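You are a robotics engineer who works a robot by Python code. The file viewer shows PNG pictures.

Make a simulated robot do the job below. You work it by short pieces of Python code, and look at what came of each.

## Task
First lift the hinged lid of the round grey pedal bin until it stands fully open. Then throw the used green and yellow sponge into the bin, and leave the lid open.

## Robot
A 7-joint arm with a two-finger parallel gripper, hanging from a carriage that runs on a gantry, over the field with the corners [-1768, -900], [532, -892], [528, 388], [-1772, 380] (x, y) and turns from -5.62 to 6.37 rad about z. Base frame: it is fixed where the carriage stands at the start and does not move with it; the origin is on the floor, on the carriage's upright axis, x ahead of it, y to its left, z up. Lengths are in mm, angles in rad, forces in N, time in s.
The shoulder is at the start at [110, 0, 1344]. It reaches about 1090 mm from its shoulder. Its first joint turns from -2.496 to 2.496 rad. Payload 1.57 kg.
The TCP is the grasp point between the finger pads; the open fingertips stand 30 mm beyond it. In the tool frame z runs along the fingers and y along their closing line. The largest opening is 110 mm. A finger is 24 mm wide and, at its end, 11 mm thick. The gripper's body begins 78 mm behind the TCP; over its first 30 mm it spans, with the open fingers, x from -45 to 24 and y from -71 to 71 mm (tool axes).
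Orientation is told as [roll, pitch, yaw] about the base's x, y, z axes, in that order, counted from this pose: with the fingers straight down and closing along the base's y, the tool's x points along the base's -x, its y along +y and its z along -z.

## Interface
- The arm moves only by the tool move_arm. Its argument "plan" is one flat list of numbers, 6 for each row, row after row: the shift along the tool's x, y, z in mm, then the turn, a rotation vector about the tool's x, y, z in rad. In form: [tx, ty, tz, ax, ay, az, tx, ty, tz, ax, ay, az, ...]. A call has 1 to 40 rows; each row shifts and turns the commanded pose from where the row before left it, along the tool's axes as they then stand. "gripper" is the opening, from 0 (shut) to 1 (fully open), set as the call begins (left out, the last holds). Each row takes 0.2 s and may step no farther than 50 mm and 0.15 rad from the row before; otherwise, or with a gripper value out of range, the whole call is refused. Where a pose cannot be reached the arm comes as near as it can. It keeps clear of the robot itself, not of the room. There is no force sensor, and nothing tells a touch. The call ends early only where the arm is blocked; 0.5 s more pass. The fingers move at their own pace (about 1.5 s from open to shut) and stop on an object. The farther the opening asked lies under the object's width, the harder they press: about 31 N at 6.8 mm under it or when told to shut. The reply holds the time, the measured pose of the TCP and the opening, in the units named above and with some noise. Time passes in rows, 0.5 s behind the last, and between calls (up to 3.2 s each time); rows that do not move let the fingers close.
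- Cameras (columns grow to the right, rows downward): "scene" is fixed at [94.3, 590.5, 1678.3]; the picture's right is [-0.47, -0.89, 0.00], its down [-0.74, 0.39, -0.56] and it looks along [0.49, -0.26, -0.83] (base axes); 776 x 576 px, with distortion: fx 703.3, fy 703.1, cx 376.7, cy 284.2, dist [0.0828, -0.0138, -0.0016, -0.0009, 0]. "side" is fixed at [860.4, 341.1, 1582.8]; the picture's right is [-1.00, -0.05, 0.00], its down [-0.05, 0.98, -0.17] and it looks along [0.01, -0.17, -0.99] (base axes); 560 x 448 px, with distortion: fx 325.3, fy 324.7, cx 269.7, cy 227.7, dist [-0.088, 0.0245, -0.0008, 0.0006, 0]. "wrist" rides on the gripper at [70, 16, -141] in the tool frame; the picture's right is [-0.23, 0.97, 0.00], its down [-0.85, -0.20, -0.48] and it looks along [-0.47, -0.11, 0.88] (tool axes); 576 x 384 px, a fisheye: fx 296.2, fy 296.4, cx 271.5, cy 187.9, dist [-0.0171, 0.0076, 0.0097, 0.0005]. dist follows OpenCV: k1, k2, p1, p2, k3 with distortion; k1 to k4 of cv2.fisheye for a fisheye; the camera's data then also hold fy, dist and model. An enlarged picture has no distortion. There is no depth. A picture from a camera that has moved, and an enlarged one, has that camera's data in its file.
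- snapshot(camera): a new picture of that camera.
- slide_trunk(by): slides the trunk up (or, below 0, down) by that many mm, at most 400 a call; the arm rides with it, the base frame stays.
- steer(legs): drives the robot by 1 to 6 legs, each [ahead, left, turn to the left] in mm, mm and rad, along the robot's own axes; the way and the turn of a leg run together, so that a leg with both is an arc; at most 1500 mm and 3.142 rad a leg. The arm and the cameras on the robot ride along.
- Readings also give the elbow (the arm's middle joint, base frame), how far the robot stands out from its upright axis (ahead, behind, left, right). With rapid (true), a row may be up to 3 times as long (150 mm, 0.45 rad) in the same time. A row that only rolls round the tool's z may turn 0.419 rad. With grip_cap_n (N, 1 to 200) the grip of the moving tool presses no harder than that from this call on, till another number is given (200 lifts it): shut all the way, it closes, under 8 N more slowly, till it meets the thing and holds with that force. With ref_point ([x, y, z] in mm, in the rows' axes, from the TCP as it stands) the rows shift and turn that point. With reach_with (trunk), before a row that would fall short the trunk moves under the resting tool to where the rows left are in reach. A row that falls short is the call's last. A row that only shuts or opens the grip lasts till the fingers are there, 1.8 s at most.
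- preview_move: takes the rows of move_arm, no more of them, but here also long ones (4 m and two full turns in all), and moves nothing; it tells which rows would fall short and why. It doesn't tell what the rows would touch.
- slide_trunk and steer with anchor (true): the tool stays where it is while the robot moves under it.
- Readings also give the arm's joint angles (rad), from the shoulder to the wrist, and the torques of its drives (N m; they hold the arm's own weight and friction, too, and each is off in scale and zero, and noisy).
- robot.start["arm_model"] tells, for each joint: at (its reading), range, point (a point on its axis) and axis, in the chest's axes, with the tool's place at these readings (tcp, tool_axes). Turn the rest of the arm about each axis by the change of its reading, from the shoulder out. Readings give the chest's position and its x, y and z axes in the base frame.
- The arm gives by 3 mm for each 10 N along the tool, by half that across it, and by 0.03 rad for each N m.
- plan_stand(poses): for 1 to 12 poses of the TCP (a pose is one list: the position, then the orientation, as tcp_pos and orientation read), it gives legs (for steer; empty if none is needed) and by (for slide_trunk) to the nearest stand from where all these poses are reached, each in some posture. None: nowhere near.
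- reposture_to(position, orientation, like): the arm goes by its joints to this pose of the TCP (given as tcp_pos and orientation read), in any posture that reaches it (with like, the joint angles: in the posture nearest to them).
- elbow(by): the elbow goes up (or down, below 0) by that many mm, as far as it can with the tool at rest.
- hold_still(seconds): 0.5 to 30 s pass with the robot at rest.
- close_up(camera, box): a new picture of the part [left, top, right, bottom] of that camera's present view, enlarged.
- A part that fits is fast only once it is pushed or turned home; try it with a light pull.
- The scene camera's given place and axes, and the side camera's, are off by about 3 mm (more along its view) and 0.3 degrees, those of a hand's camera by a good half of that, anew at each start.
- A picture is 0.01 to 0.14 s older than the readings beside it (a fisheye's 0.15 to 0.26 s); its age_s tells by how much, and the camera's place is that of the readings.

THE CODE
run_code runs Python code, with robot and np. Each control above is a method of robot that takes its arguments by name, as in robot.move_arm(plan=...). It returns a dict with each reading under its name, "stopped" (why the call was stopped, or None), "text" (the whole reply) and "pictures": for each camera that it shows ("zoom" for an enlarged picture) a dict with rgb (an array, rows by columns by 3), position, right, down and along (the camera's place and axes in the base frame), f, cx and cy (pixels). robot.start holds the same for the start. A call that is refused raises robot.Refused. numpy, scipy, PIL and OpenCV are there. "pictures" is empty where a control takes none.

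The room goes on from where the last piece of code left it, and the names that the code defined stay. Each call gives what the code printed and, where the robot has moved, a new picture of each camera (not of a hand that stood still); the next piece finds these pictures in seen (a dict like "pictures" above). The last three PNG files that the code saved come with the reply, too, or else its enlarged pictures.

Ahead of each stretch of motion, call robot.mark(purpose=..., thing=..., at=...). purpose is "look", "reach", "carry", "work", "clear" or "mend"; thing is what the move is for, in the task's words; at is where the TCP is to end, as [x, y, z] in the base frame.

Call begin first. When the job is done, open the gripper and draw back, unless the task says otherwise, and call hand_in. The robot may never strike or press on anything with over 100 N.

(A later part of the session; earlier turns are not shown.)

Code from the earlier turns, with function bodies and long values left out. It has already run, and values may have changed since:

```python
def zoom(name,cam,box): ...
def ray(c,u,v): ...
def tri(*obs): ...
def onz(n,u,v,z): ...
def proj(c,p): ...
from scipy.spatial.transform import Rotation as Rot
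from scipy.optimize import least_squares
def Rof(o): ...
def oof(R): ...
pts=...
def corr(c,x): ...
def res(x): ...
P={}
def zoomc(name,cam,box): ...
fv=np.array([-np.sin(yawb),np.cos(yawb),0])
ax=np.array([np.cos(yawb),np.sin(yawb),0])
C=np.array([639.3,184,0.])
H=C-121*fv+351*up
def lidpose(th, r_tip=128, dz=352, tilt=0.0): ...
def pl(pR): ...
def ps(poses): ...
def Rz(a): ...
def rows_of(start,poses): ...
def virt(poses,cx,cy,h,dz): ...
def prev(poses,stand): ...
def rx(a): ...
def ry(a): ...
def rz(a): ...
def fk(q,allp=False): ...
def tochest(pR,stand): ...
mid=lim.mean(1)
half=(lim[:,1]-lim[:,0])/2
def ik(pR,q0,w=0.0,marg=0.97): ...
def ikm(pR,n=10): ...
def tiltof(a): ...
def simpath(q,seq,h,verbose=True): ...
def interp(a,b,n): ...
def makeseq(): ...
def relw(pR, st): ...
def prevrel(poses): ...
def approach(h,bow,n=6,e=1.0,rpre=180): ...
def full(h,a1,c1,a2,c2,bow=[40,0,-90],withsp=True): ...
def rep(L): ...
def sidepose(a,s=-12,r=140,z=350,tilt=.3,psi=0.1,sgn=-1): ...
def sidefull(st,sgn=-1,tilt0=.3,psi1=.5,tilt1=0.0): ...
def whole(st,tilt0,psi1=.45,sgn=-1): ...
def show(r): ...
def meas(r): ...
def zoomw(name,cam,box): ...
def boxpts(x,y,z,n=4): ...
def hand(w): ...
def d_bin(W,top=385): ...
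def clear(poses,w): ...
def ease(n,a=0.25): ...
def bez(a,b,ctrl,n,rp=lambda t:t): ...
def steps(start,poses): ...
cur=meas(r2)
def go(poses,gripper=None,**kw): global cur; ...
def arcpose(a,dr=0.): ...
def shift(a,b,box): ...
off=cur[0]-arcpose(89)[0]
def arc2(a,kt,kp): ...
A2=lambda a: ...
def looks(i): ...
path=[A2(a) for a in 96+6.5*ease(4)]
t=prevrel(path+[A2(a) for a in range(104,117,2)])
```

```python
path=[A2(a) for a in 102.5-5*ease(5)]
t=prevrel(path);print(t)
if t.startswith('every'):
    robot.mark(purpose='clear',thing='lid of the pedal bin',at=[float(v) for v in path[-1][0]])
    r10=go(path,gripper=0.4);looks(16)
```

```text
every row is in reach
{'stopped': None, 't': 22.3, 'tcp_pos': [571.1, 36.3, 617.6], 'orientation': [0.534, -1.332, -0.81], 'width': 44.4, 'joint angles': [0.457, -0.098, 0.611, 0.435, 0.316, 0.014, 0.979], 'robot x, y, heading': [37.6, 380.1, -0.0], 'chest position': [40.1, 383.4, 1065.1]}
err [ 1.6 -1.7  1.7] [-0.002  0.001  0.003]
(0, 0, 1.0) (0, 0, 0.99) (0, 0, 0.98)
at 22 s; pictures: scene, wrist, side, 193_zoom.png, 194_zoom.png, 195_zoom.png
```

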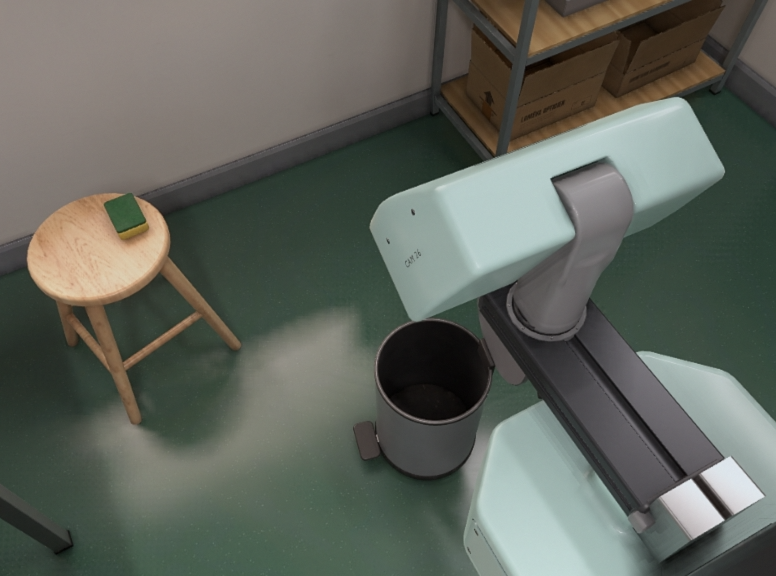

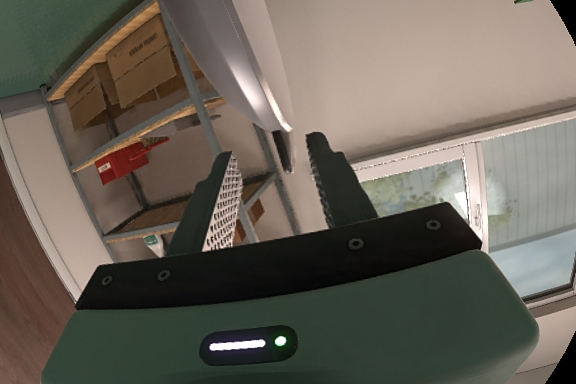

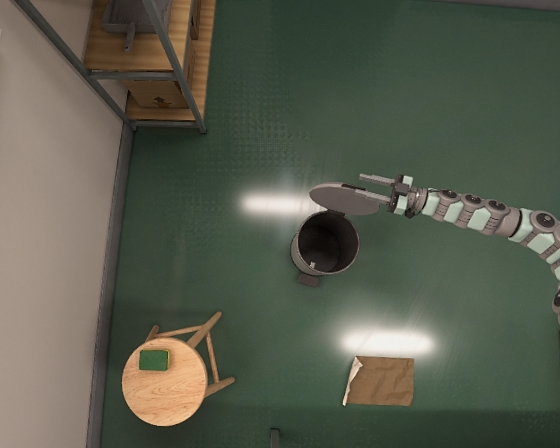

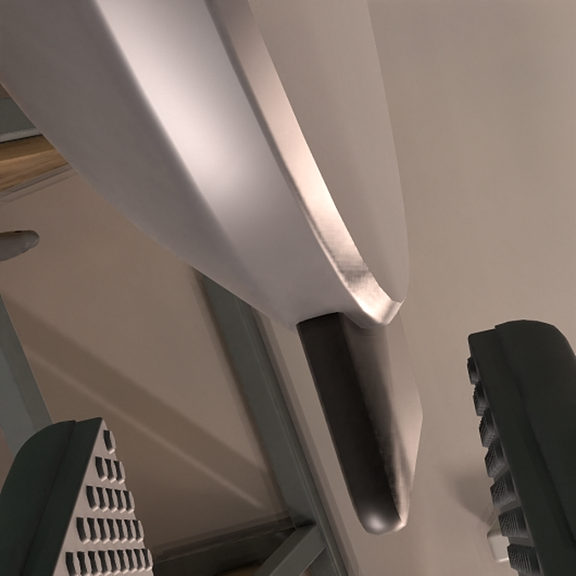

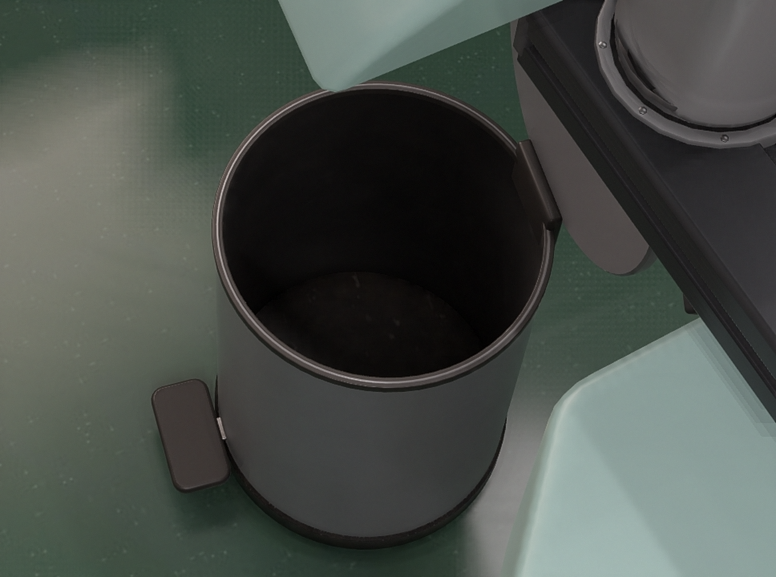

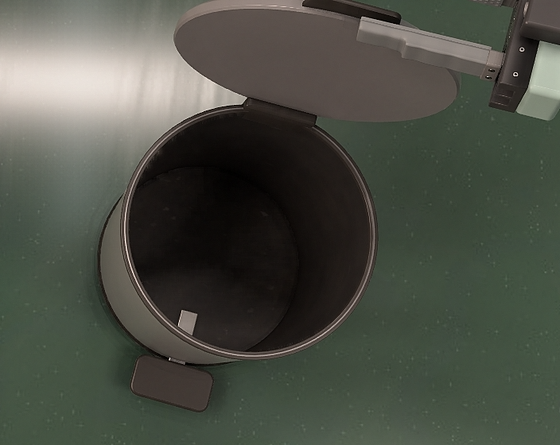

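```python
QL=Rot.from_rotvec(ax*np.radians(95)).as_matrix()
def d_lid(W):
    L=(W-H)@QL+H-C   # back into the closed frame
    s_,r_,z_=L@ax,L@fv,L[:,2]
    rad=np.hypot(s_,r_);top=362+np.clip(124.5-rad,0,30)*0.8
    dr=rad-124.5;dz=np.maximum(349-z_,z_-top)
    d1=np.where((dr>0)&(dz>0),np.hypot(dr,dz),np.maximum(dr,dz))
    e=np.c_[np.abs(s_)-37,np.abs(r_-132)-12.5,np.abs(z_-354)-2.6];d2=np.linalg.norm(np.maximum(e,0),axis=1)
    return np.minimum(d1,d2).min()
def clearL(poses,w):
    ws=np.broadcast_to(w,(len(poses),))
    return {k:[round(d_lid(hand(wi)[k]@R.T+p)) for (p,R),wi in zip(poses,ws)] for k in ('fingers','body','cam')}
DX=487
yaws=np.arctan2(*((P['spPP']+P['spPM']-P['spMM']-P['spMP'])[[1,0]]));SPc=(P['spPP']+P['spPM']+P['spMM']+P['spMP'])/4
print(yaws,SPc)
Rs=Rof([0,0,yaws]);tgt=(np.array([SPc[0]-DX,SPc[1],575.]),Rs)
def dense(start,poses,k=3):
    out=[];a=start
    for b in poses: out+=interp(a,b,k);a=b
    return out
after=[(tgt[0]+[0,0,-92],Rs),(tgt[0]+[-10,0,-30],Rs)]
for c1,c2 in (([560,30,790],[700,250,660]),([575,25,780],[760,200,660]),([600,10,780],[800,200,640])):
  for e in (1,1.5):
    path=bez(cur,tgt,[c1,c2],26,rp=lambda t:t**e)
    cl=clearL(dense(cur,path[:10],2),44)
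    print(steps(cur,path),prevrel(path+after)[:150]);print('  ',cl['fingers'],min(cl['body']),min(cl['cam']))
```

```text
0.046472580905952646 [1225.922  625.065  480.804]
(np.float64(49.2), np.float64(0.07)) would fall short: row 12, 13, 14, 15, 16, 17, 18, 19, 20, 21, 22, 23, 24, 25, 26, 27, 28 (row 12: joint 4, 7 at its end (1 is at the shoulder); short 
   [7, 7, 8, 8, 9, 11, 15, 20, 26, 32, 37, 40, 43, 47, 50, 53, 55, 57, 61, 65] 58 73
(np.float64(49.2), np.float64(0.094)) would fall short: row 12, 13, 14, 15, 16, 17, 18, 19, 20, 21, 22, 23, 24, 25, 26, 27, 28 (row 12: joint 4, 7 at its end (1 is at the shoulder); short 
   [7, 7, 8, 8, 9, 11, 16, 22, 28, 35, 39, 43, 46, 50, 53, 56, 57, 60, 63, 68] 58 73
(np.float64(51.2), np.float64(0.07)) would fall short: row 14, 15, 16, 17, 18, 19, 20, 21, 22, 23, 24, 25, 26, 27, 28 (row 14: joint 6, 7 at its end (1 is at the shoulder); short by 22.0 
   [7, 7, 7, 8, 9, 10, 13, 18, 23, 29, 35, 38, 41, 44, 46, 49, 50, 52, 54, 57] 58 73
(np.float64(51.2), np.float64(0.094)) would fall short: row 15, 16, 17, 18, 19, 20, 21, 22, 23, 24, 25, 26, 27, 28 (row 15: joint 5, 7 at its end (1 is at the shoulder); short by 39.0 mm a
   [7, 7, 7, 8, 9, 10, 14, 20, 26, 32, 37, 41, 43, 47, 49, 52, 53, 55, 56, 60] 58 73
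(np.float64(51.3), np.float64(0.07)) would fall short: row 15, 16, 17, 18, 19, 20, 21, 22, 23, 24, 25, 26, 27, 28 (row 15: joint 5, 6, 7 at its end (1 is at the shoulder); short by 39.0 m
   [7, 7, 7, 7, 8, 9, 12, 17, 22, 28, 34, 39, 40, 43, 44, 46, 47, 48, 49, 53] 58 73
(np.float64(51.3), np.float64(0.094)) would fall short: row 14, 15, 16, 17, 18, 19, 20, 21, 22, 23, 24, 25, 26, 27, 28 (row 14: joint 5, 7 at its end (1 is at the shoulder); short by 11.0 
   [7, 7, 7, 7, 8, 9, 13, 18, 24, 30, 37, 41, 43, 45, 47, 49, 50, 51, 52, 56] 57 72
at 22 s; pictures: scene, wrist, side
```

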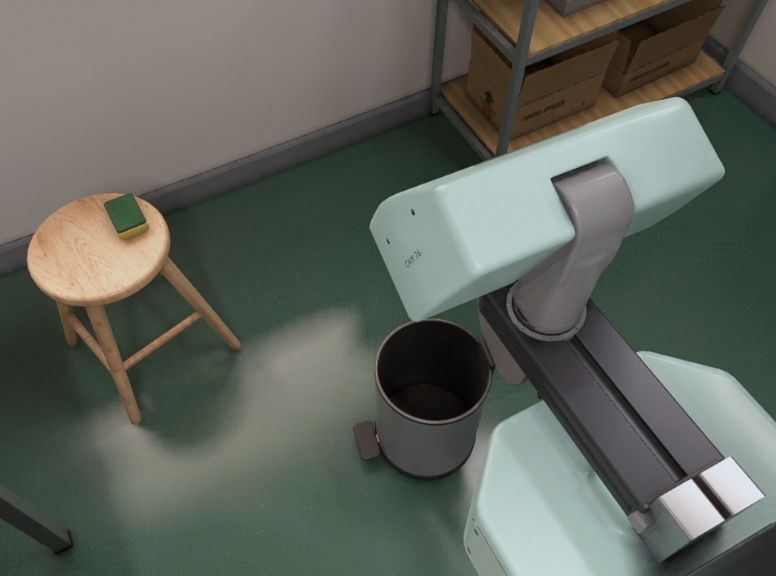

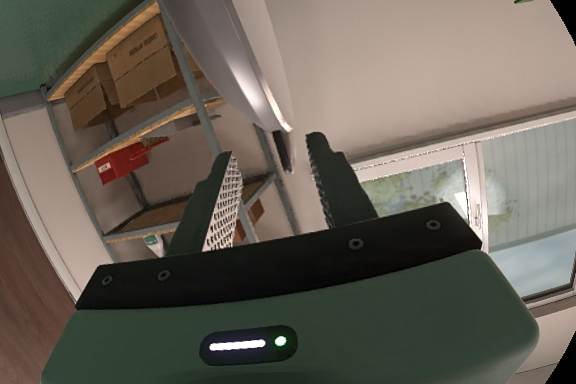

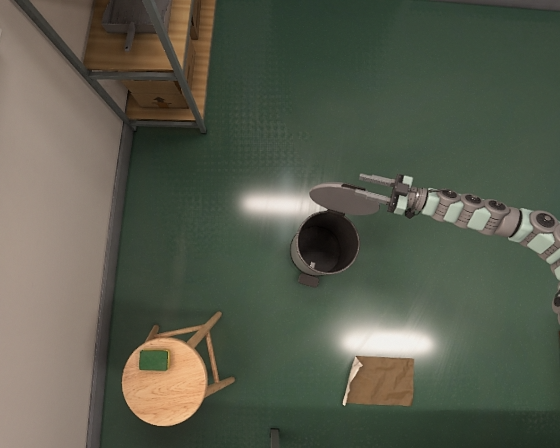

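```python
qc=np.array(r10['joint angles']);chest=np.array([40.1,383.6,1064.5])
def fkw(q): p,R=fk(q);return p+chest,R
print(fkw(qc)[0]-cur[0])
def relc(pR): return pR[0]-chest,pR[1]
cands=[]
for q3 in (0.5,0.3,0.0):
    qt,e=ik(relc(tgt),np.array([-0.4-q3*1.2,0.1,q3,0.3,q3*2.2,-0.5,0.0]),w=1.);print(e,qt.round(2))
    up_=(cur[0]+[-5,-3,55],cur[1])
    qu,e=ik(relc(up_),qc+[0,0.03,-0.04,0,0,-0.04,0],w=1.);print(e,qu.round(2))
    qu2=qc+(qu-qc)*2.3
    ts=ease(24,.2);qs=[(1-t)**3*qc+3*t*(1-t)**2*qu2+3*t*t*(1-t)*(0.5*qu+0.5*qt)+t**3*qt for t in ts]
    e0=cur[0]-fkw(qc)[0];r0=Rot.from_matrix(cur[1]@fkw(qc)[1].T).as_rotvec()
    path=[(fkw(q)[0]+e0*(1-t),Rot.from_rotvec(r0*(1-t)).as_matrix()@fkw(q)[1]) for q,t in zip(qs,ts)]
    cl=clearL(dense(cur,path[:10],2),44)
    print(steps(cur,path),prevrel(path+after)[:170]);print('  ',cl['fingers'],min(cl['body']),min(cl['cam']))
    print(np.array([p for p,R in path])[1::2].round().tolist());cands.append(path)
```

```text
[3.173 1.502 2.132]
0.01062036288814865 [-0.92  0.38  0.36  0.13  0.29 -0.58  0.24]
0.10097762664728638 [ 0.73 -0.06  0.61  0.5   1.5  -0.06 -0.21]
(np.float64(78.3), np.float64(0.149)) every row is in reach
   [5, 2, 0, 0, 4, 9, 13, 17, 22, 26, 30, 35, 41, 48, 51, 57, 64, 72, 79, 86] 58 57
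[[567.0, 25.0, 629.0], [569.0, 14.0, 647.0], [592.0, 26.0, 667.0], [631.0, 50.0, 690.0], [681.0, 76.0, 706.0], [740.0, 106.0, 707.0], [803.0, 150.0, 689.0], [855.0, 222.0, 655.0], [874.0, 331.0, 613.0], [839.0, 471.0, 579.0], [775.0, 580.0, 572.0], [739.0, 625.0, 575.0]]
0.0037968973425335727 [-0.85  0.36  0.32  0.16  0.29 -0.6   0.28]
0.10097762664728638 [ 0.73 -0.06  0.61  0.5   1.5  -0.06 -0.21]
(np.float64(74.3), np.float64(0.146)) every row is in reach
   [5, 2, 0, 0, 4, 9, 13, 17, 21, 25, 29, 34, 42, 45, 48, 54, 61, 68, 75, 83] 58 61
[[567.0, 25.0, 629.0], [569.0, 14.0, 647.0], [592.0, 29.0, 667.0], [630.0, 56.0, 688.0], [678.0, 86.0, 703.0], [735.0, 119.0, 701.0], [795.0, 166.0, 681.0], [845.0, 237.0, 646.0], [863.0, 343.0, 604.0], [831.0, 478.0, 575.0], [772.0, 582.0, 571.0], [739.0, 625.0, 575.0]]
0.0013883524755349092 [-0.39  0.34  0.    0.23  0.   -0.65  0.34]
0.10097762664728638 [ 0.73 -0.06  0.61  0.5   1.5  -0.06 -0.21]
(np.float64(70.2), np.float64(0.152)) every row is in reach
   [5, 2, 0, 0, 4, 9, 13, 17, 21, 24, 29, 34, 41, 44, 47, 51, 56, 62, 68, 74] 58 70
[[567.0, 25.0, 629.0], [567.0, 14.0, 646.0], [587.0, 28.0, 665.0], [621.0, 55.0, 687.0], [665.0, 85.0, 700.0], [717.0, 119.0, 692.0], [774.0, 168.0, 661.0], [822.0, 247.0, 613.0], [839.0, 360.0, 569.0], [811.0, 492.0, 550.0], [764.0, 587.0, 563.0], [739.0, 625.0, 575.0]]
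at 22 s; pictures: scene, wrist, side
```

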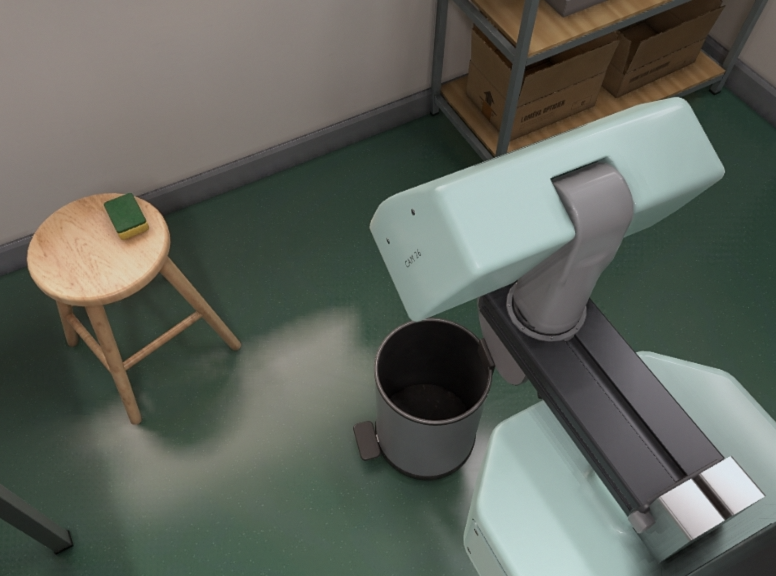

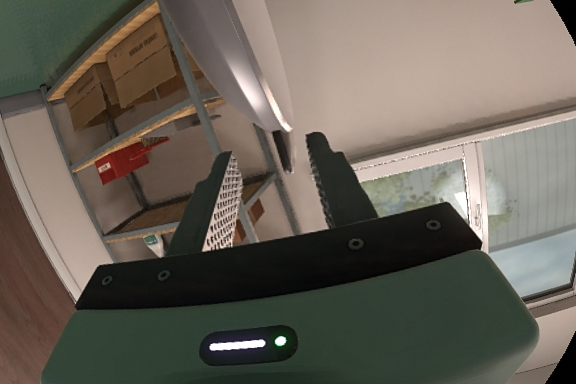

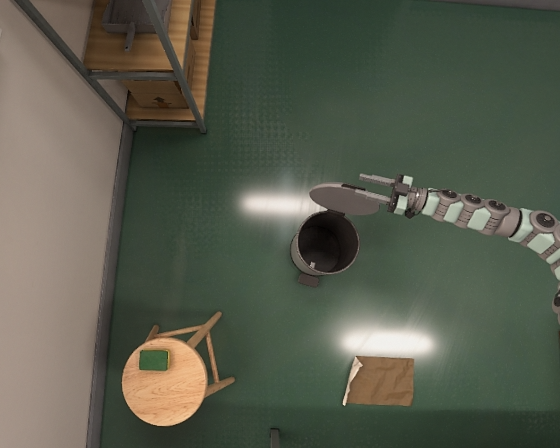

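```python
def ikpos(p,qref,w):
    lo=mid-half*.97;hi=mid+half*.97
    s=least_squares(lambda q:np.r_[fk(q)[0]+chest-p,w*(q-qref)],np.clip(qref,lo+1e-4,hi-1e-4),bounds=(lo,hi));return s.x
qt,e=ik(relc(tgt),np.array([-0.6,0.3,0.2,0.2,0.25,-0.6,0.3]),w=1.);print(qt.round(2))
def resample(fn,n,a=.2):
    T=np.linspace(0,1,121);PP=[fn(t) for t in T]
    d=[0]+[max(np.linalg.norm(b[0]-a_[0])/45,np.linalg.norm(Rot.from_matrix(a_[1].T@b[1]).as_rotvec())/.13) for a_,b in zip(PP,PP[1:])]
    d=np.cumsum(d);return [fn(t) for t in np.interp(ease(n,a)*d[-1],d,T)]
Wq=np.array([3,9,6,12,3,14,3.])
cands=[]
for c1,c2 in (([560,28,790],[780,200,650]),([575,25,790],[850,230,640]),([555,30,780],[700,250,640])):
    cp=[cur[0],np.array(c1,float),np.array(c2,float),tgt[0]]
    def fn(t):
        p=(1-t)**3*cp[0]+3*t*(1-t)**2*cp[1]+3*t*t*(1-t)*cp[2]+t**3*cp[3]
        u=t**1.4
        q=ikpos(p+[3.2*(1-t),1.5*(1-t),2*(1-t)],qc+(qt-qc)*u,Wq)
        return p,Rot.from_rotvec(r0*(1-t)).as_matrix()@fk(q)[1]
    path=resample(fn,24);path[-1]=tgt
    cl=clearL(dense(cur,path[:10],2),44);cl2=clearL(dense(cur,path[:10],2),100)
    print(steps(cur,path),prevrel(path+after)[:170]);print('  ',cl['fingers'],cl2['fingers'],min(cl['body']),min(cl['cam']))
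    print(np.array([p for p,R in path])[1::2].round().tolist());cands.append(path)
```

```text
[-0.64  0.34  0.19  0.21  0.21 -0.63  0.33]
(np.float64(61.4), np.float64(0.668)) every row is in reach
   [7, 8, 15, 27, 42, 55, 60, 68, 77, 95, 116, 139, 165, 191, 219, 246, 274, 301, 307, 313] [35, 36, 40, 48, 58, 64, 61, 65, 64, 75, 93, 115, 139, 166, 193, 221, 248, 276, 281, 287] 60 73
[[572.0, 40.0, 654.0], [618.0, 91.0, 699.0], [679.0, 196.0, 682.0], [718.0, 308.0, 650.0], [733.0, 378.0, 631.0], [734.0, 382.0, 630.0], [736.0, 402.0, 624.0], [742.0, 452.0, 612.0], [743.0, 474.0, 606.0], [744.0, 512.0, 598.0], [742.0, 587.0, 582.0], [739.0, 625.0, 575.0]]
(np.float64(54.7), np.float64(0.611)) every row is in reach
   [7, 8, 13, 23, 37, 48, 54, 62, 68, 83, 98, 117, 138, 160, 183, 206, 230, 255, 280, 304] [35, 36, 39, 45, 56, 60, 58, 62, 63, 69, 79, 95, 114, 135, 157, 180, 204, 229, 253, 278] 60 68
[[575.0, 39.0, 649.0], [622.0, 77.0, 695.0], [689.0, 162.0, 689.0], [734.0, 258.0, 664.0], [759.0, 360.0, 635.0], [764.0, 402.0, 623.0], [765.0, 412.0, 621.0], [765.0, 416.0, 620.0], [765.0, 433.0, 615.0], [761.0, 515.0, 596.0], [747.0, 592.0, 581.0], [739.0, 625.0, 575.0]]
(np.float64(64.3), np.float64(0.819)) every row is in reach
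   [8, 8, 17, 30, 40, 52, 55, 67, 84, 108, 134, 161, 190, 219, 248, 277, 293, 309, 310, 311] [36, 36, 42, 51, 53, 56, 53, 55, 63, 83, 107, 135, 163, 193, 222, 252, 267, 284, 284, 285] 61 73
[[570.0, 42.0, 656.0], [603.0, 113.0, 693.0], [650.0, 231.0, 671.0], [688.0, 350.0, 639.0], [696.0, 384.0, 629.0], [697.0, 387.0, 628.0], [702.0, 407.0, 623.0], [715.0, 464.0, 609.0], [725.0, 520.0, 596.0], [726.0, 526.0, 595.0], [734.0, 586.0, 582.0], [739.0, 625.0, 575.0]]
at 22 s; pictures: scene, wrist, side
```

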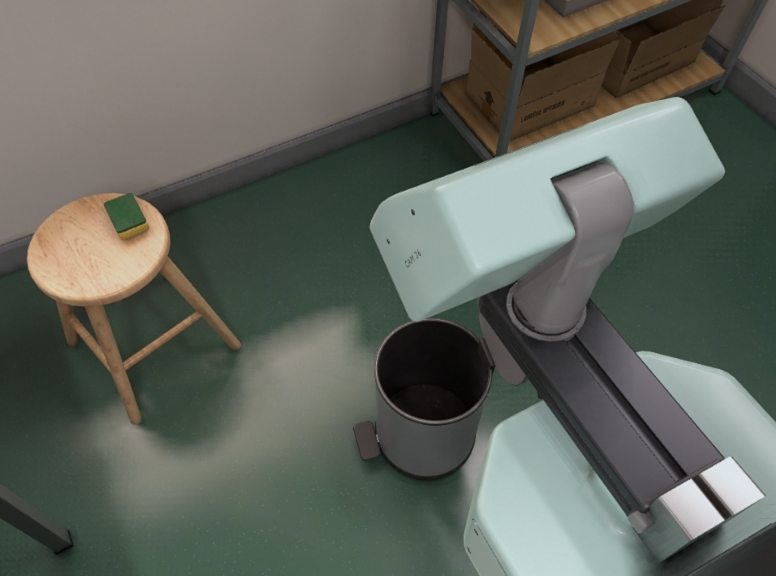

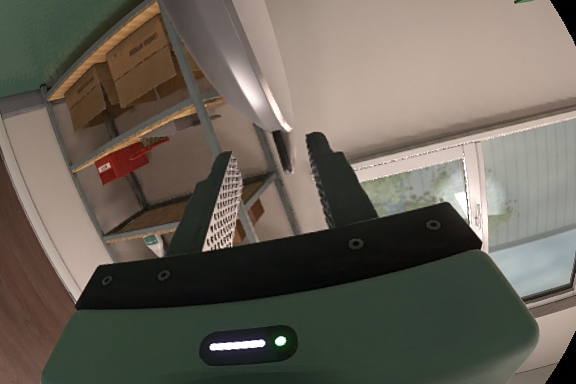

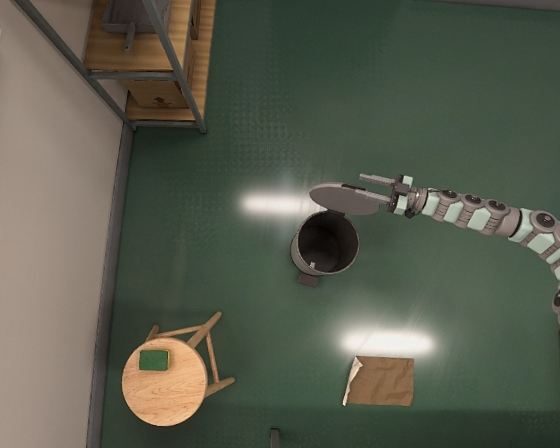

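```python
cands=[]
for c1,c2 in (([575,25,790],[860,200,650]),([570,28,790],[800,200,650])):
  for ex in (1.3,1.7):
    cp=[cur[0],np.array(c1,float),np.array(c2,float),tgt[0]]
    def fn(t):
        p=(1-t)**3*cp[0]+3*t*(1-t)**2*cp[1]+3*t*t*(1-t)*cp[2]+t**3*cp[3]
        q=qc+(qt-qc)*t**ex
        q[3]+=0.12*4*t*(1-t)*(1-t)
        return p,Rot.from_rotvec(r0*(1-t)).as_matrix()@fk(q)[1]
    path=resample(fn,24);path[-1]=tgt
    cl=clearL(dense(cur,path[:10],2),44)
    print(steps(cur,path),prevrel(path+after)[:170]);print('  ',cl['fingers'],min(cl['body']),min(cl['cam']))
    print(np.array([p for p,R in path])[1::2].round().tolist());print(np.array([R[:,2] for p,R in path])[1::4].round(2).tolist());cands.append(path)
```

```text
(np.float64(36.6), np.float64(0.106)) would fall short: row 8, 9, 10, 11, 12, 13, 14, 15, 16, 17, 18, 19, 20, 21, 22, 23, 24, 25, 26 (row 8: joint 5, 7 at its end (1 is at the shoulder); short by 35.0 mm and 
   [8, 8, 10, 13, 23, 34, 41, 51, 56, 62, 64, 71, 78, 88, 98, 111, 124, 139, 154, 169] 59 73
[[572.0, 37.0, 638.0], [596.0, 50.0, 682.0], [649.0, 96.0, 700.0], [693.0, 154.0, 692.0], [727.0, 217.0, 676.0], [751.0, 283.0, 657.0], [764.0, 350.0, 638.0], [769.0, 417.0, 620.0], [766.0, 484.0, 604.0], [756.0, 552.0, 589.0], [745.0, 603.0, 579.0], [739.0, 625.0, 575.0]]
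[[0.96, -0.21, -0.17], [0.94, -0.28, -0.17], [0.8, -0.38, -0.47], [0.57, -0.25, -0.78], [0.29, -0.08, -0.95], [0.04, -0.0, -1.0]]
(np.float64(39.5), np.float64(0.114)) would fall short: row 8, 9, 10, 11, 12, 13, 14, 15, 16, 17, 18, 19, 20, 21, 22, 23, 24, 25, 26 (row 8: joint 5, 7 at its end (1 is at the shoulder); short by 25.0 mm and 
   [8, 8, 10, 13, 24, 34, 41, 51, 57, 63, 68, 76, 84, 96, 108, 123, 138, 154, 171, 186] 59 68
[[572.0, 37.0, 637.0], [598.0, 52.0, 684.0], [655.0, 103.0, 699.0], [701.0, 166.0, 689.0], [735.0, 235.0, 671.0], [757.0, 307.0, 650.0], [767.0, 376.0, 631.0], [769.0, 441.0, 614.0], [764.0, 503.0, 599.0], [754.0, 563.0, 587.0], [744.0, 607.0, 578.0], [739.0, 625.0, 575.0]]
[[0.97, -0.2, -0.17], [0.97, -0.22, -0.14], [0.82, -0.41, -0.39], [0.6, -0.29, -0.75], [0.31, -0.09, -0.95], [0.05, -0.0, -1.0]]
(np.float64(35.8), np.float64(0.103)) would fall short: row 8, 9, 10, 11, 12, 13, 14, 15, 16, 17, 18, 19, 20, 21, 22, 23, 24, 25, 26 (row 8: joint 5, 7 at its end (1 is at the shoulder); short by 36.0 mm and 
   [8, 8, 10, 13, 23, 34, 41, 51, 57, 63, 65, 70, 76, 85, 95, 107, 121, 135, 150, 166] 59 73
[[571.0, 38.0, 638.0], [590.0, 52.0, 683.0], [636.0, 102.0, 699.0], [674.0, 162.0, 690.0], [703.0, 225.0, 674.0], [725.0, 291.0, 655.0], [739.0, 356.0, 637.0], [747.0, 421.0, 619.0], [749.0, 486.0, 603.0], [747.0, 553.0, 589.0], [742.0, 603.0, 579.0], [739.0, 625.0, 575.0]]
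[[0.96, -0.21, -0.17], [0.94, -0.29, -0.18], [0.79, -0.38, -0.49], [0.56, -0.24, -0.79], [0.29, -0.07, -0.96], [0.04, -0.0, -1.0]]
(np.float64(38.7), np.float64(0.112)) would fall short: row 8, 9, 10, 11, 12, 13, 14, 15, 16, 17, 18, 19, 20, 21, 22, 23, 24, 25, 26 (row 8: joint 5 at its end (1 is at the shoulder); short by 29.0 mm and 0.0
   [8, 8, 10, 13, 23, 34, 41, 52, 57, 64, 68, 75, 83, 94, 106, 120, 135, 150, 167, 184] 59 73
[[571.0, 38.0, 637.0], [592.0, 53.0, 685.0], [641.0, 109.0, 699.0], [681.0, 175.0, 687.0], [710.0, 244.0, 669.0], [731.0, 315.0, 648.0], [743.0, 382.0, 630.0], [748.0, 445.0, 613.0], [749.0, 506.0, 599.0], [746.0, 564.0, 586.0], [741.0, 607.0, 578.0], [739.0, 625.0, 575.0]]
[[0.96, -0.2, -0.17], [0.96, -0.23, -0.14], [0.81, -0.41, -0.41], [0.59, -0.28, -0.76], [0.3, -0.09, -0.95], [0.04, -0.0, -1.0]]
at 22 s; pictures: scene, wrist, side
```

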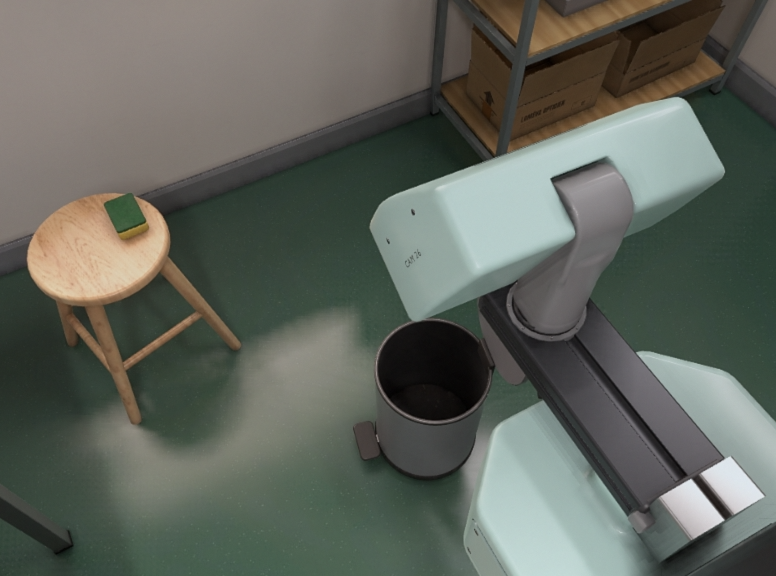

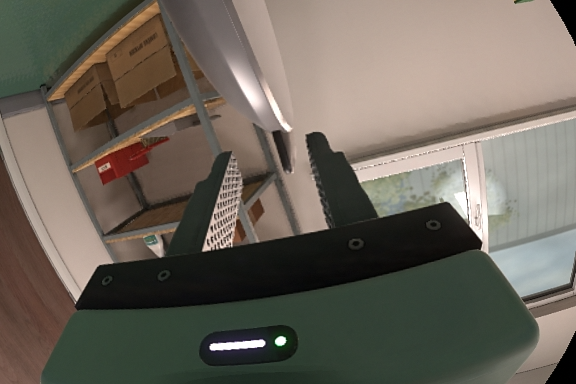

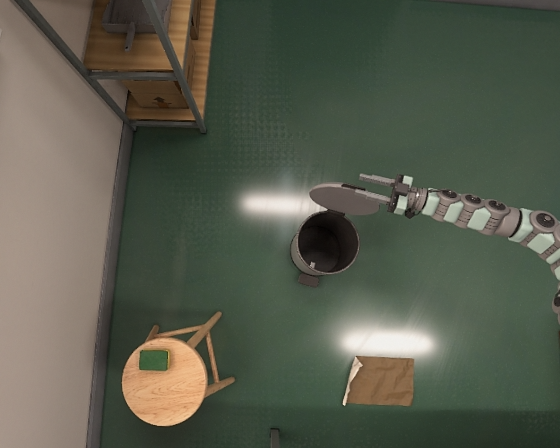

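```python
Jp=np.array([(fk(qc+1e-5*np.eye(7)[i])[0]-fk(qc)[0])/1e-5 for i in range(7)]).T
cands=[]
for L_,k6,k3 in ((150,-0.2,0.0),(150,-0.25,-0.05),(170,-0.15,-0.1)):
    dq=np.zeros(7);dq[5]=k6;dq[2]=k3
    dq[[0,1,3]]=np.linalg.solve(Jp[:,[0,1,3]],np.array([5,8,L_])-Jp@dq);print('dq',dq.round(2))
    q1_=qc+dq;q2_=0.45*q1_+0.55*qt+np.array([0,-0.04,0.03,0.06,0,-0.05,0])
    def fn(t):
        q=(1-t)**3*qc+3*t*(1-t)**2*q1_+3*t*t*(1-t)*q2_+t**3*qt
        p,R=fkw(q);return p+e0*(1-t),Rot.from_rotvec(r0*(1-t)).as_matrix()@R
    path=resample(fn,26);path[-1]=tgt
    cl=clearL(dense(cur,path[:10],2),44)
    print(steps(cur,path),prevrel(path+after)[:170]);print('  ',cl['fingers'],min(cl['body']),min(cl['cam']))
    print(np.array([p for p,R in path])[1::2].round().tolist());print(np.array([R[:,2] for p,R in path])[1::4].round(2).tolist());cands.append(path)
```

```text
dq [ 0.61  0.05  0.    0.22  0.   -0.2   0.  ]
(np.float64(45.1), np.float64(0.115)) every row is in reach
   [7, 8, 8, 13, 24, 36, 51, 65, 80, 96, 109, 123, 126, 133, 131, 129, 124, 121, 119, 121] 59 72
[[572.0, 37.0, 642.0], [587.0, 13.0, 695.0], [637.0, -37.0, 743.0], [719.0, -17.0, 729.0], [774.0, 46.0, 696.0], [810.0, 122.0, 665.0], [830.0, 205.0, 638.0], [837.0, 292.0, 615.0], [831.0, 380.0, 598.0], [811.0, 467.0, 585.0], [780.0, 549.0, 578.0], [752.0, 603.0, 575.0], [739.0, 625.0, 575.0]]
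[[0.94, -0.3, -0.19], [0.77, -0.59, -0.23], [0.63, -0.52, -0.58], [0.51, -0.31, -0.8], [0.33, -0.13, -0.93], [0.11, -0.02, -0.99], [0.0, 0.0, -1.0]]
dq [ 0.68  0.06 -0.05  0.26  0.   -0.25  0.  ]
(np.float64(45.1), np.float64(0.117)) every row is in reach
   [7, 8, 8, 14, 25, 37, 52, 68, 85, 102, 116, 129, 132, 137, 135, 131, 125, 122, 120, 122] 59 73
[[572.0, 37.0, 642.0], [583.0, 15.0, 697.0], [629.0, -34.0, 750.0], [711.0, -14.0, 735.0], [767.0, 47.0, 703.0], [805.0, 123.0, 672.0], [828.0, 205.0, 645.0], [836.0, 292.0, 622.0], [830.0, 380.0, 603.0], [811.0, 467.0, 589.0], [780.0, 549.0, 579.0], [752.0, 603.0, 576.0], [739.0, 625.0, 575.0]]
[[0.93, -0.31, -0.19], [0.76, -0.61, -0.24], [0.63, -0.52, -0.59], [0.51, -0.3, -0.81], [0.33, -0.12, -0.94], [0.11, -0.02, -0.99], [0.0, 0.0, -1.0]]
dq [ 0.66  0.07 -0.1   0.22  0.   -0.15  0.  ]
(np.float64(46.0), np.float64(0.113)) every row is in reach
   [7, 8, 9, 15, 27, 40, 57, 73, 92, 110, 123, 136, 138, 142, 138, 134, 128, 126, 124, 126] 59 72
[[572.0, 37.0, 642.0], [584.0, 18.0, 700.0], [632.0, -29.0, 755.0], [717.0, -19.0, 741.0], [777.0, 40.0, 706.0], [817.0, 116.0, 673.0], [839.0, 200.0, 643.0], [846.0, 288.0, 619.0], [839.0, 378.0, 600.0], [817.0, 466.0, 586.0], [784.0, 549.0, 578.0], [753.0, 603.0, 575.0], [739.0, 625.0, 575.0]]
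[[0.94, -0.29, -0.16], [0.83, -0.54, -0.14], [0.7, -0.5, -0.52], [0.57, -0.29, -0.77], [0.37, -0.11, -0.92], [0.13, -0.01, -0.99], [0.0, 0.0, -1.0]]
at 22 s; pictures: scene, wrist, side
```

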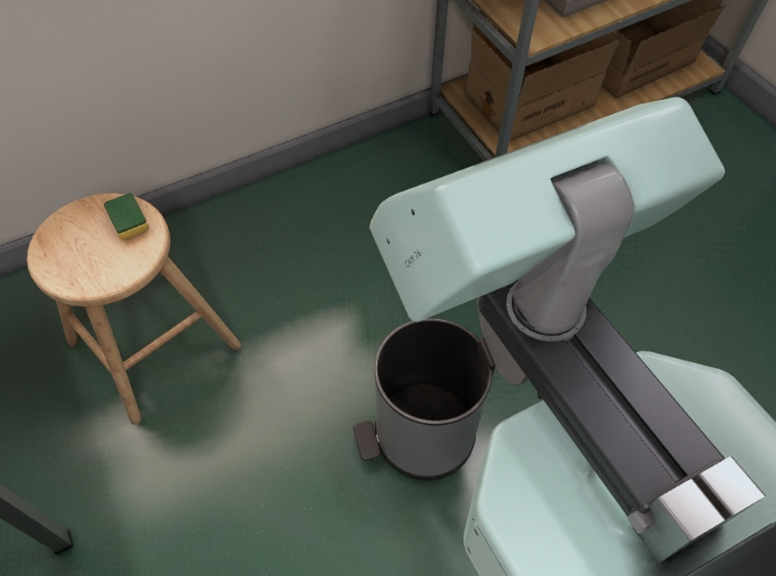

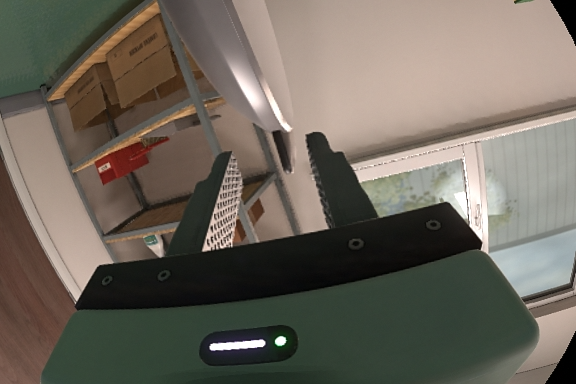

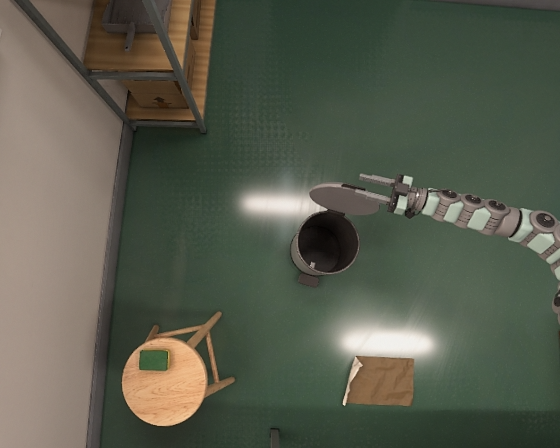

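```python
cands=[]
for L_,k6,k3,fy in ((95,-0.1,0.0,20),(95,-0.14,0.0,25),(110,-0.12,0.0,25),(80,-0.12,0,15)):
    dq=np.zeros(7);dq[5]=k6;dq[2]=k3
    dq[[0,1,3]]=np.linalg.solve(Jp[:,[0,1,3]],np.array([10,fy,L_])-Jp@dq)
    q1_=qc+dq;q2_=0.45*q1_+0.55*qt+np.array([-0.1,-0.06,0.03,0.1,0,-0.07,0])
    def fn(t):
        q=(1-t)**3*qc+3*t*(1-t)**2*q1_+3*t*t*(1-t)*q2_+t**3*qt
        p,R=fkw(q);return p+e0*(1-t),Rot.from_rotvec(r0*(1-t)).as_matrix()@R
    path=resample(fn,24);path[-1]=tgt
    cl=clearL(dense(cur,path,2),44);cl2=clearL(dense(cur,path,2),100)
    print(steps(cur,path),prevrel(path+after)[:170]);print('  ',cl['fingers'][:22],min(cl2['fingers']),min(cl['body']),min(cl['cam']))
    print(np.array([p for p,R in path])[1::2].round().tolist());cands.append(path)
```

```text
(np.float64(42.4), np.float64(0.095)) every row is in reach
   [8, 10, 11, 16, 22, 30, 38, 48, 58, 69, 72, 78, 80, 86, 93, 103, 114, 124, 132, 142, 154, 168] 36 59 48
[[578.0, 40.0, 640.0], [625.0, 27.0, 677.0], [706.0, 25.0, 691.0], [772.0, 73.0, 671.0], [810.0, 143.0, 644.0], [831.0, 221.0, 619.0], [837.0, 303.0, 598.0], [830.0, 386.0, 584.0], [811.0, 469.0, 574.0], [781.0, 548.0, 571.0], [753.0, 603.0, 573.0], [739.0, 625.0, 575.0]]
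(np.float64(42.3), np.float64(0.095)) every row is in reach
   [8, 10, 12, 16, 23, 31, 39, 49, 60, 73, 76, 83, 84, 90, 96, 106, 116, 124, 132, 142, 154, 168] 36 59 55
[[578.0, 41.0, 640.0], [623.0, 28.0, 680.0], [703.0, 26.0, 696.0], [768.0, 74.0, 677.0], [807.0, 144.0, 650.0], [828.0, 222.0, 624.0], [834.0, 304.0, 604.0], [828.0, 386.0, 588.0], [810.0, 468.0, 578.0], [781.0, 548.0, 573.0], [753.0, 602.0, 574.0], [739.0, 625.0, 575.0]]
(np.float64(43.1), np.float64(0.097)) every row is in reach
   [8, 10, 12, 17, 25, 35, 44, 54, 66, 78, 83, 91, 92, 96, 100, 109, 118, 129, 135, 144, 155, 168] 36 59 54
[[577.0, 41.0, 641.0], [619.0, 29.0, 685.0], [699.0, 21.0, 706.0], [768.0, 67.0, 686.0], [809.0, 137.0, 657.0], [831.0, 216.0, 630.0], [838.0, 299.0, 607.0], [831.0, 383.0, 590.0], [813.0, 466.0, 579.0], [782.0, 547.0, 574.0], [753.0, 602.0, 574.0], [739.0, 625.0, 575.0]]
(np.float64(41.7), np.float64(0.092)) every row is in reach
   [8, 9, 10, 13, 19, 25, 32, 43, 52, 62, 65, 70, 73, 80, 89, 101, 111, 119, 128, 140, 153, 167] 35 54 50
[[580.0, 39.0, 639.0], [629.0, 24.0, 671.0], [710.0, 28.0, 681.0], [771.0, 79.0, 662.0], [808.0, 149.0, 636.0], [828.0, 227.0, 613.0], [833.0, 308.0, 594.0], [827.0, 390.0, 581.0], [809.0, 470.0, 573.0], [780.0, 549.0, 571.0], [752.0, 603.0, 573.0], [739.0, 625.0, 575.0]]
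at 22 s; pictures: scene, wrist, side
```

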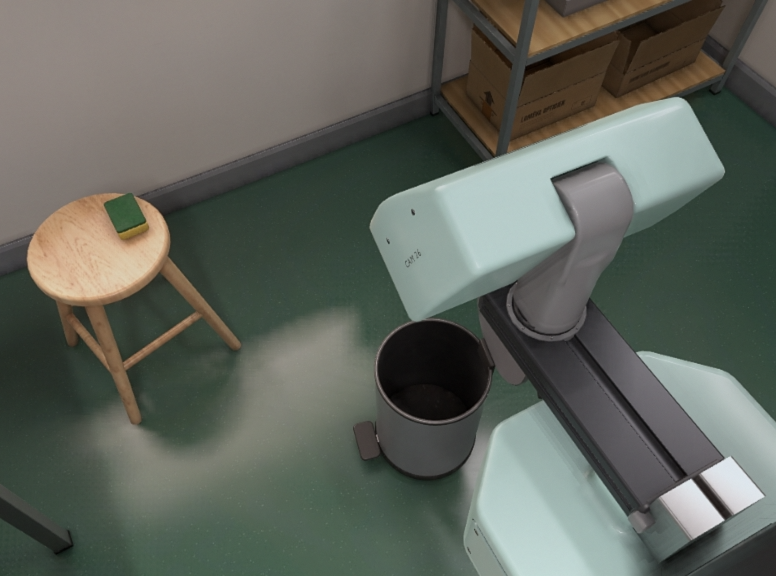

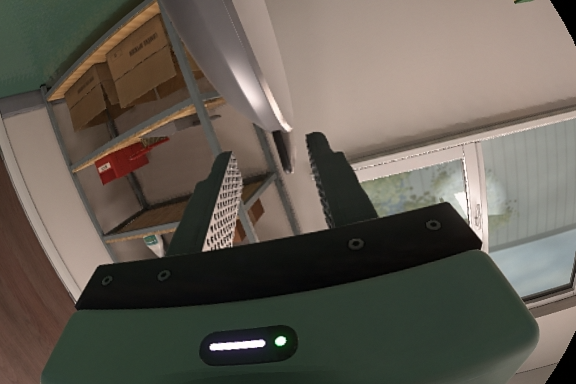

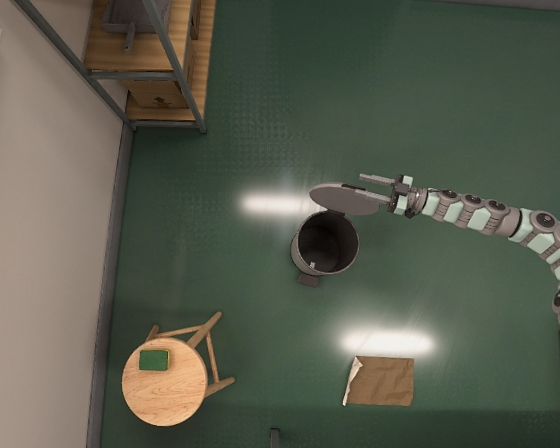

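```python
robot.mark(purpose='reach',thing='green and yellow sponge',at=[1226.,625.,484.])
r11=go(cands[1],gripper=0.92)
zoomw('d17','side',[280,165,390,295]);print(r11['text'])
```

```text
{'stopped': None, 't': 27.5, 'tcp_pos': [737.2, 625.4, 576.2], 'orientation': [0.0, 0.0, 0.047], 'width': 100.7, 'joint angles': [-0.546, 0.339, 0.122, 0.23, 0.138, -0.649, 0.342], 'robot x, y, heading': [37.6, 380.1, -0.0], 'chest position': [39.8, 382.0, 1061.3]}
err [-1.7  0.3  1.2] [ 0.     0.    -0.001]
t: 27.5
tcp_pos: [737.2, 625.4, 576.2]
orientation: [0.0, 0.0, 0.047]
width: 100.7
joint angles: [-0.546, 0.339, 0.122, 0.23, 0.138, -0.649, 0.342]
joint torques: [0.33, 16.39, 1.9, 4.78, 0.27, -0.12, -0.01]
elbow: [536.7, 543.7, 834.5]
joints allow a turn about the tool's z of: [2.793, -3.316]
trunk travel left (down, up): [-3.0, 592.0]
robot x, y, heading: [37.6, 380.1, -0.0]
stands out: [763.0, 140.0, 308.0, 104.0]
chest position: [39.8, 382.0, 1061.3]
chest axes: [[1.0, 0.0, -0.0002], [0.0, 1.0, -0.0001], [0.0002, 0.0001, 1.0]]
at 27 s; pictures: scene, wrist, side, 227_zoom.png
```

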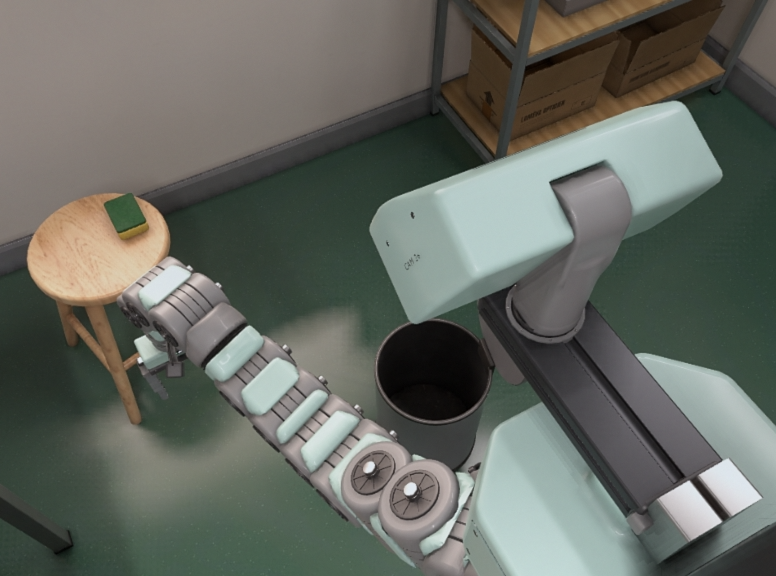

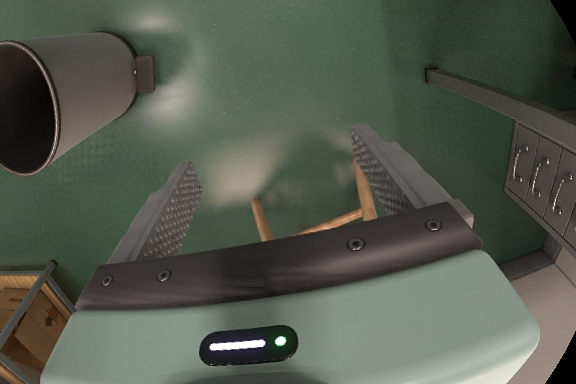

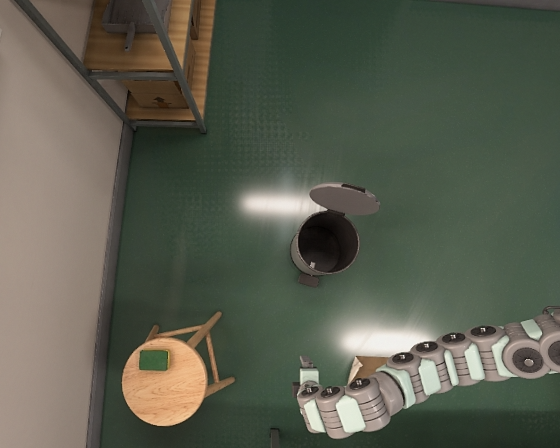

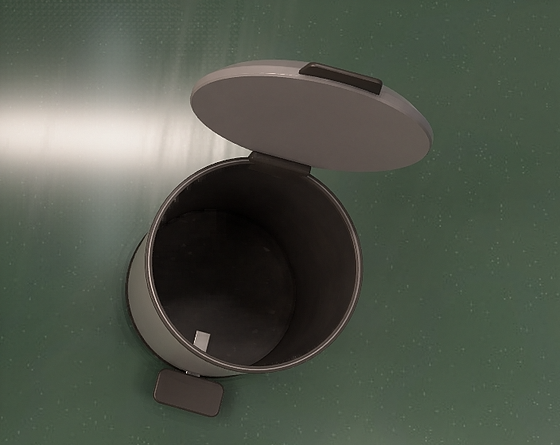

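```python
r12=robot.steer(legs=[[486,0,0]]);show(r12);cur=meas(r12)
zoomw('w18','wrist',[190,60,370,220])
for k in ('spPP','spPM','spMM','spMP','spB'): print(k,proj('w18',P[k]).round(1))
```

```text
{'stopped': None, 't': 30.2, 'tcp_pos': [1225.2, 618.0, 575.6], 'orientation': [0.001, 0.0, 0.039], 'width': 100.7, 'joint angles': [-0.546, 0.34, 0.12, 0.229, 0.136, -0.648, 0.342], 'robot x, y, heading': [528.5, 383.7, -0.004], 'chest position': [524.7, 380.7, 1062.5]}
spPP [423.6 391.7]
spPM [217.3 435.6]
spMM [129.  124.7]
spMP [368.1  63.1]
spB [145.5 112.6]
at 30 s; pictures: scene, wrist, side, 230_zoom.png
```

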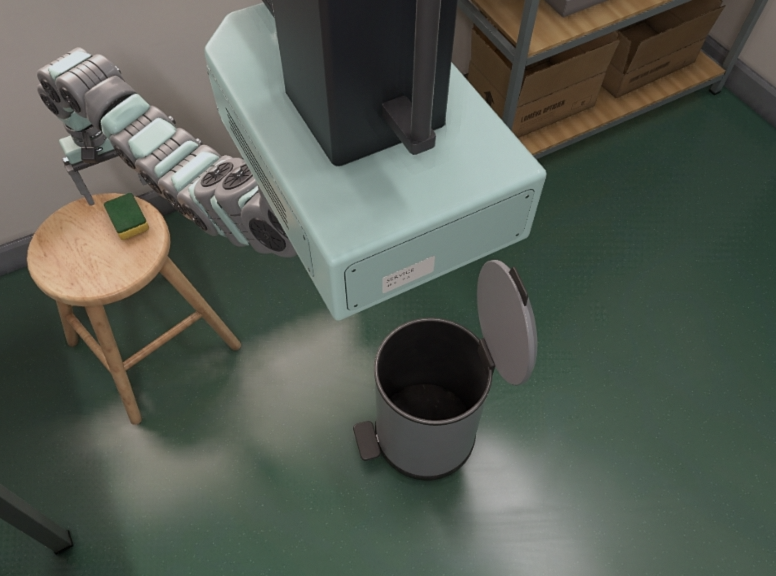

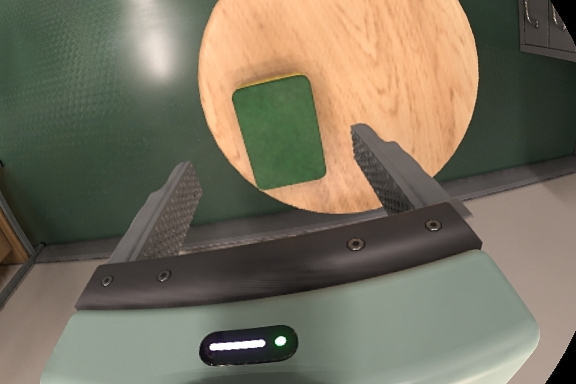

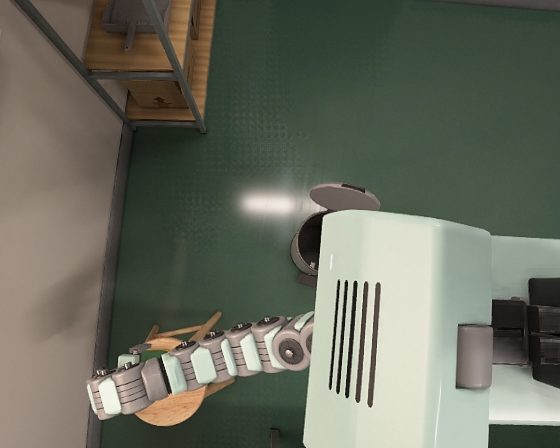

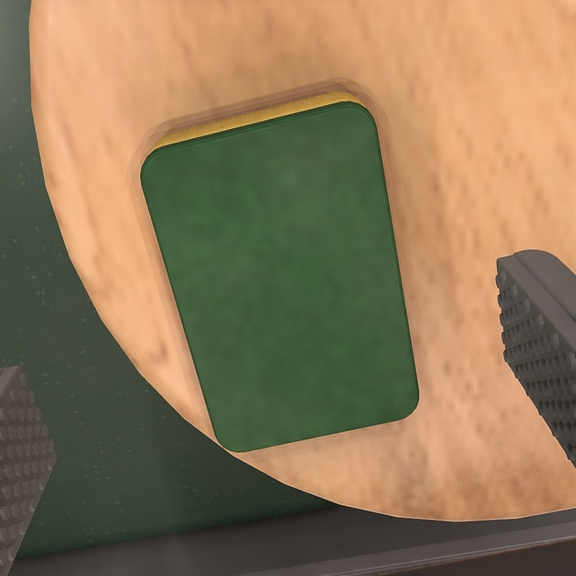

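```python
obs={'spPP':(422,414),'spPM':(222,458),'spMM':(135,156),'spMP':(373,95)}
Q={}
for k,(u,v) in obs.items():
    Q[k],e=tri(('w18',u,v),*pts[k]);print(k,Q[k],e,tri(('w18',u,v),pts[k][0])[0],tri(('w18',u,v),pts[k][2])[0],onz('w18',u,v,481))
print('bottom',tri(('w18',152,139),*pts['spB']))
for z in (475,481,487):
    q={k:onz('w18',*obs[k],z) for k in obs};print(z,np.mean(list(q.values()),0),np.linalg.norm(q['spPP']-q['spMP']),np.linalg.norm(q['spPP']-q['spPM']),np.arctan2(*((q['spPP']+q['spPM']-q['spMM']-q['spMP'])[[1,0]])))
```

```text
spPP [1273.8  659.5  480.8] [5.0, 1.7, 1.5, 2.2] [1288.1  660.3  463.8] [1275.8  660.1  481. ] [1279.1  658.4  481. ]
spPM [1276.7  595.3  481.7] [4.9, 2.6, 2.0, 1.1] [1290.2  593.8  465.4] [1279.3  596.2  482.5] [1282.7  594.5  481. ]
spMM [1183.9  591.6  476.4] [5.1, 0.3, 3.3, 2.4] [1189.5  590.3  470.7] [1186.1  592.4  476.4] [1188.3  591.   481. ]
spMP [1180.8  655.7  479.6] [4.6, 1.6, 3.1, 1.8] [1186.3  655.3  472.7] [1183.3  656.9  479.4] [1185.2  655.1  481. ]
bottom (array([1184.5,  592.8,  448.8]), [4.6, 0.4, 2.9, 2.4])
475 [1235.825  624.6    475.   ] 96.36000207554996 65.59885669735412 0.03623478073551823
481 [1233.825  624.75   481.   ] 93.9579693267153 64.00132811121968 0.03609690020191021
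487 [1231.8    624.925  487.   ] 91.45600034989512 62.39823715458642 0.03542682920004564
at 30 s; pictures: none, as the robot has not moved
```

```python
Rs=Rof([0,0,0.04]);gp=(np.array([1231.,625,487]),Rs)
path=bez(cur,gp,[[1231,625,545]],6);t=prevrel(path);print(t,steps(cur,path))
if t.startswith('every'):
    robot.mark(purpose='reach',thing='green and yellow sponge',at=[1231.,625.,487.])
    r13=go(path,gripper=0.78)
    zoomw('s19','scene',[70,150,190,265]);zoomw('w19','wrist',[170,70,390,250])
```

```text
every row is in reach (np.float64(19.5), np.float64(0.0))
{'stopped': None, 't': 32.4, 'tcp_pos': [1228.7, 626.0, 486.6], 'orientation': [0.001, 0.0, 0.039], 'width': 86.1, 'joint angles': [-0.538, 0.391, 0.093, 0.065, 0.072, -0.482, 0.312], 'robot x, y, heading': [528.4, 383.8, -0.004], 'chest position': [523.6, 381.1, 1063.2]}
err [-2.3  1.  -0.4] [-0.001 -0.     0.001]
at 32 s; pictures: scene, wrist, side, 234_zoom.png, 235_zoom.png
```

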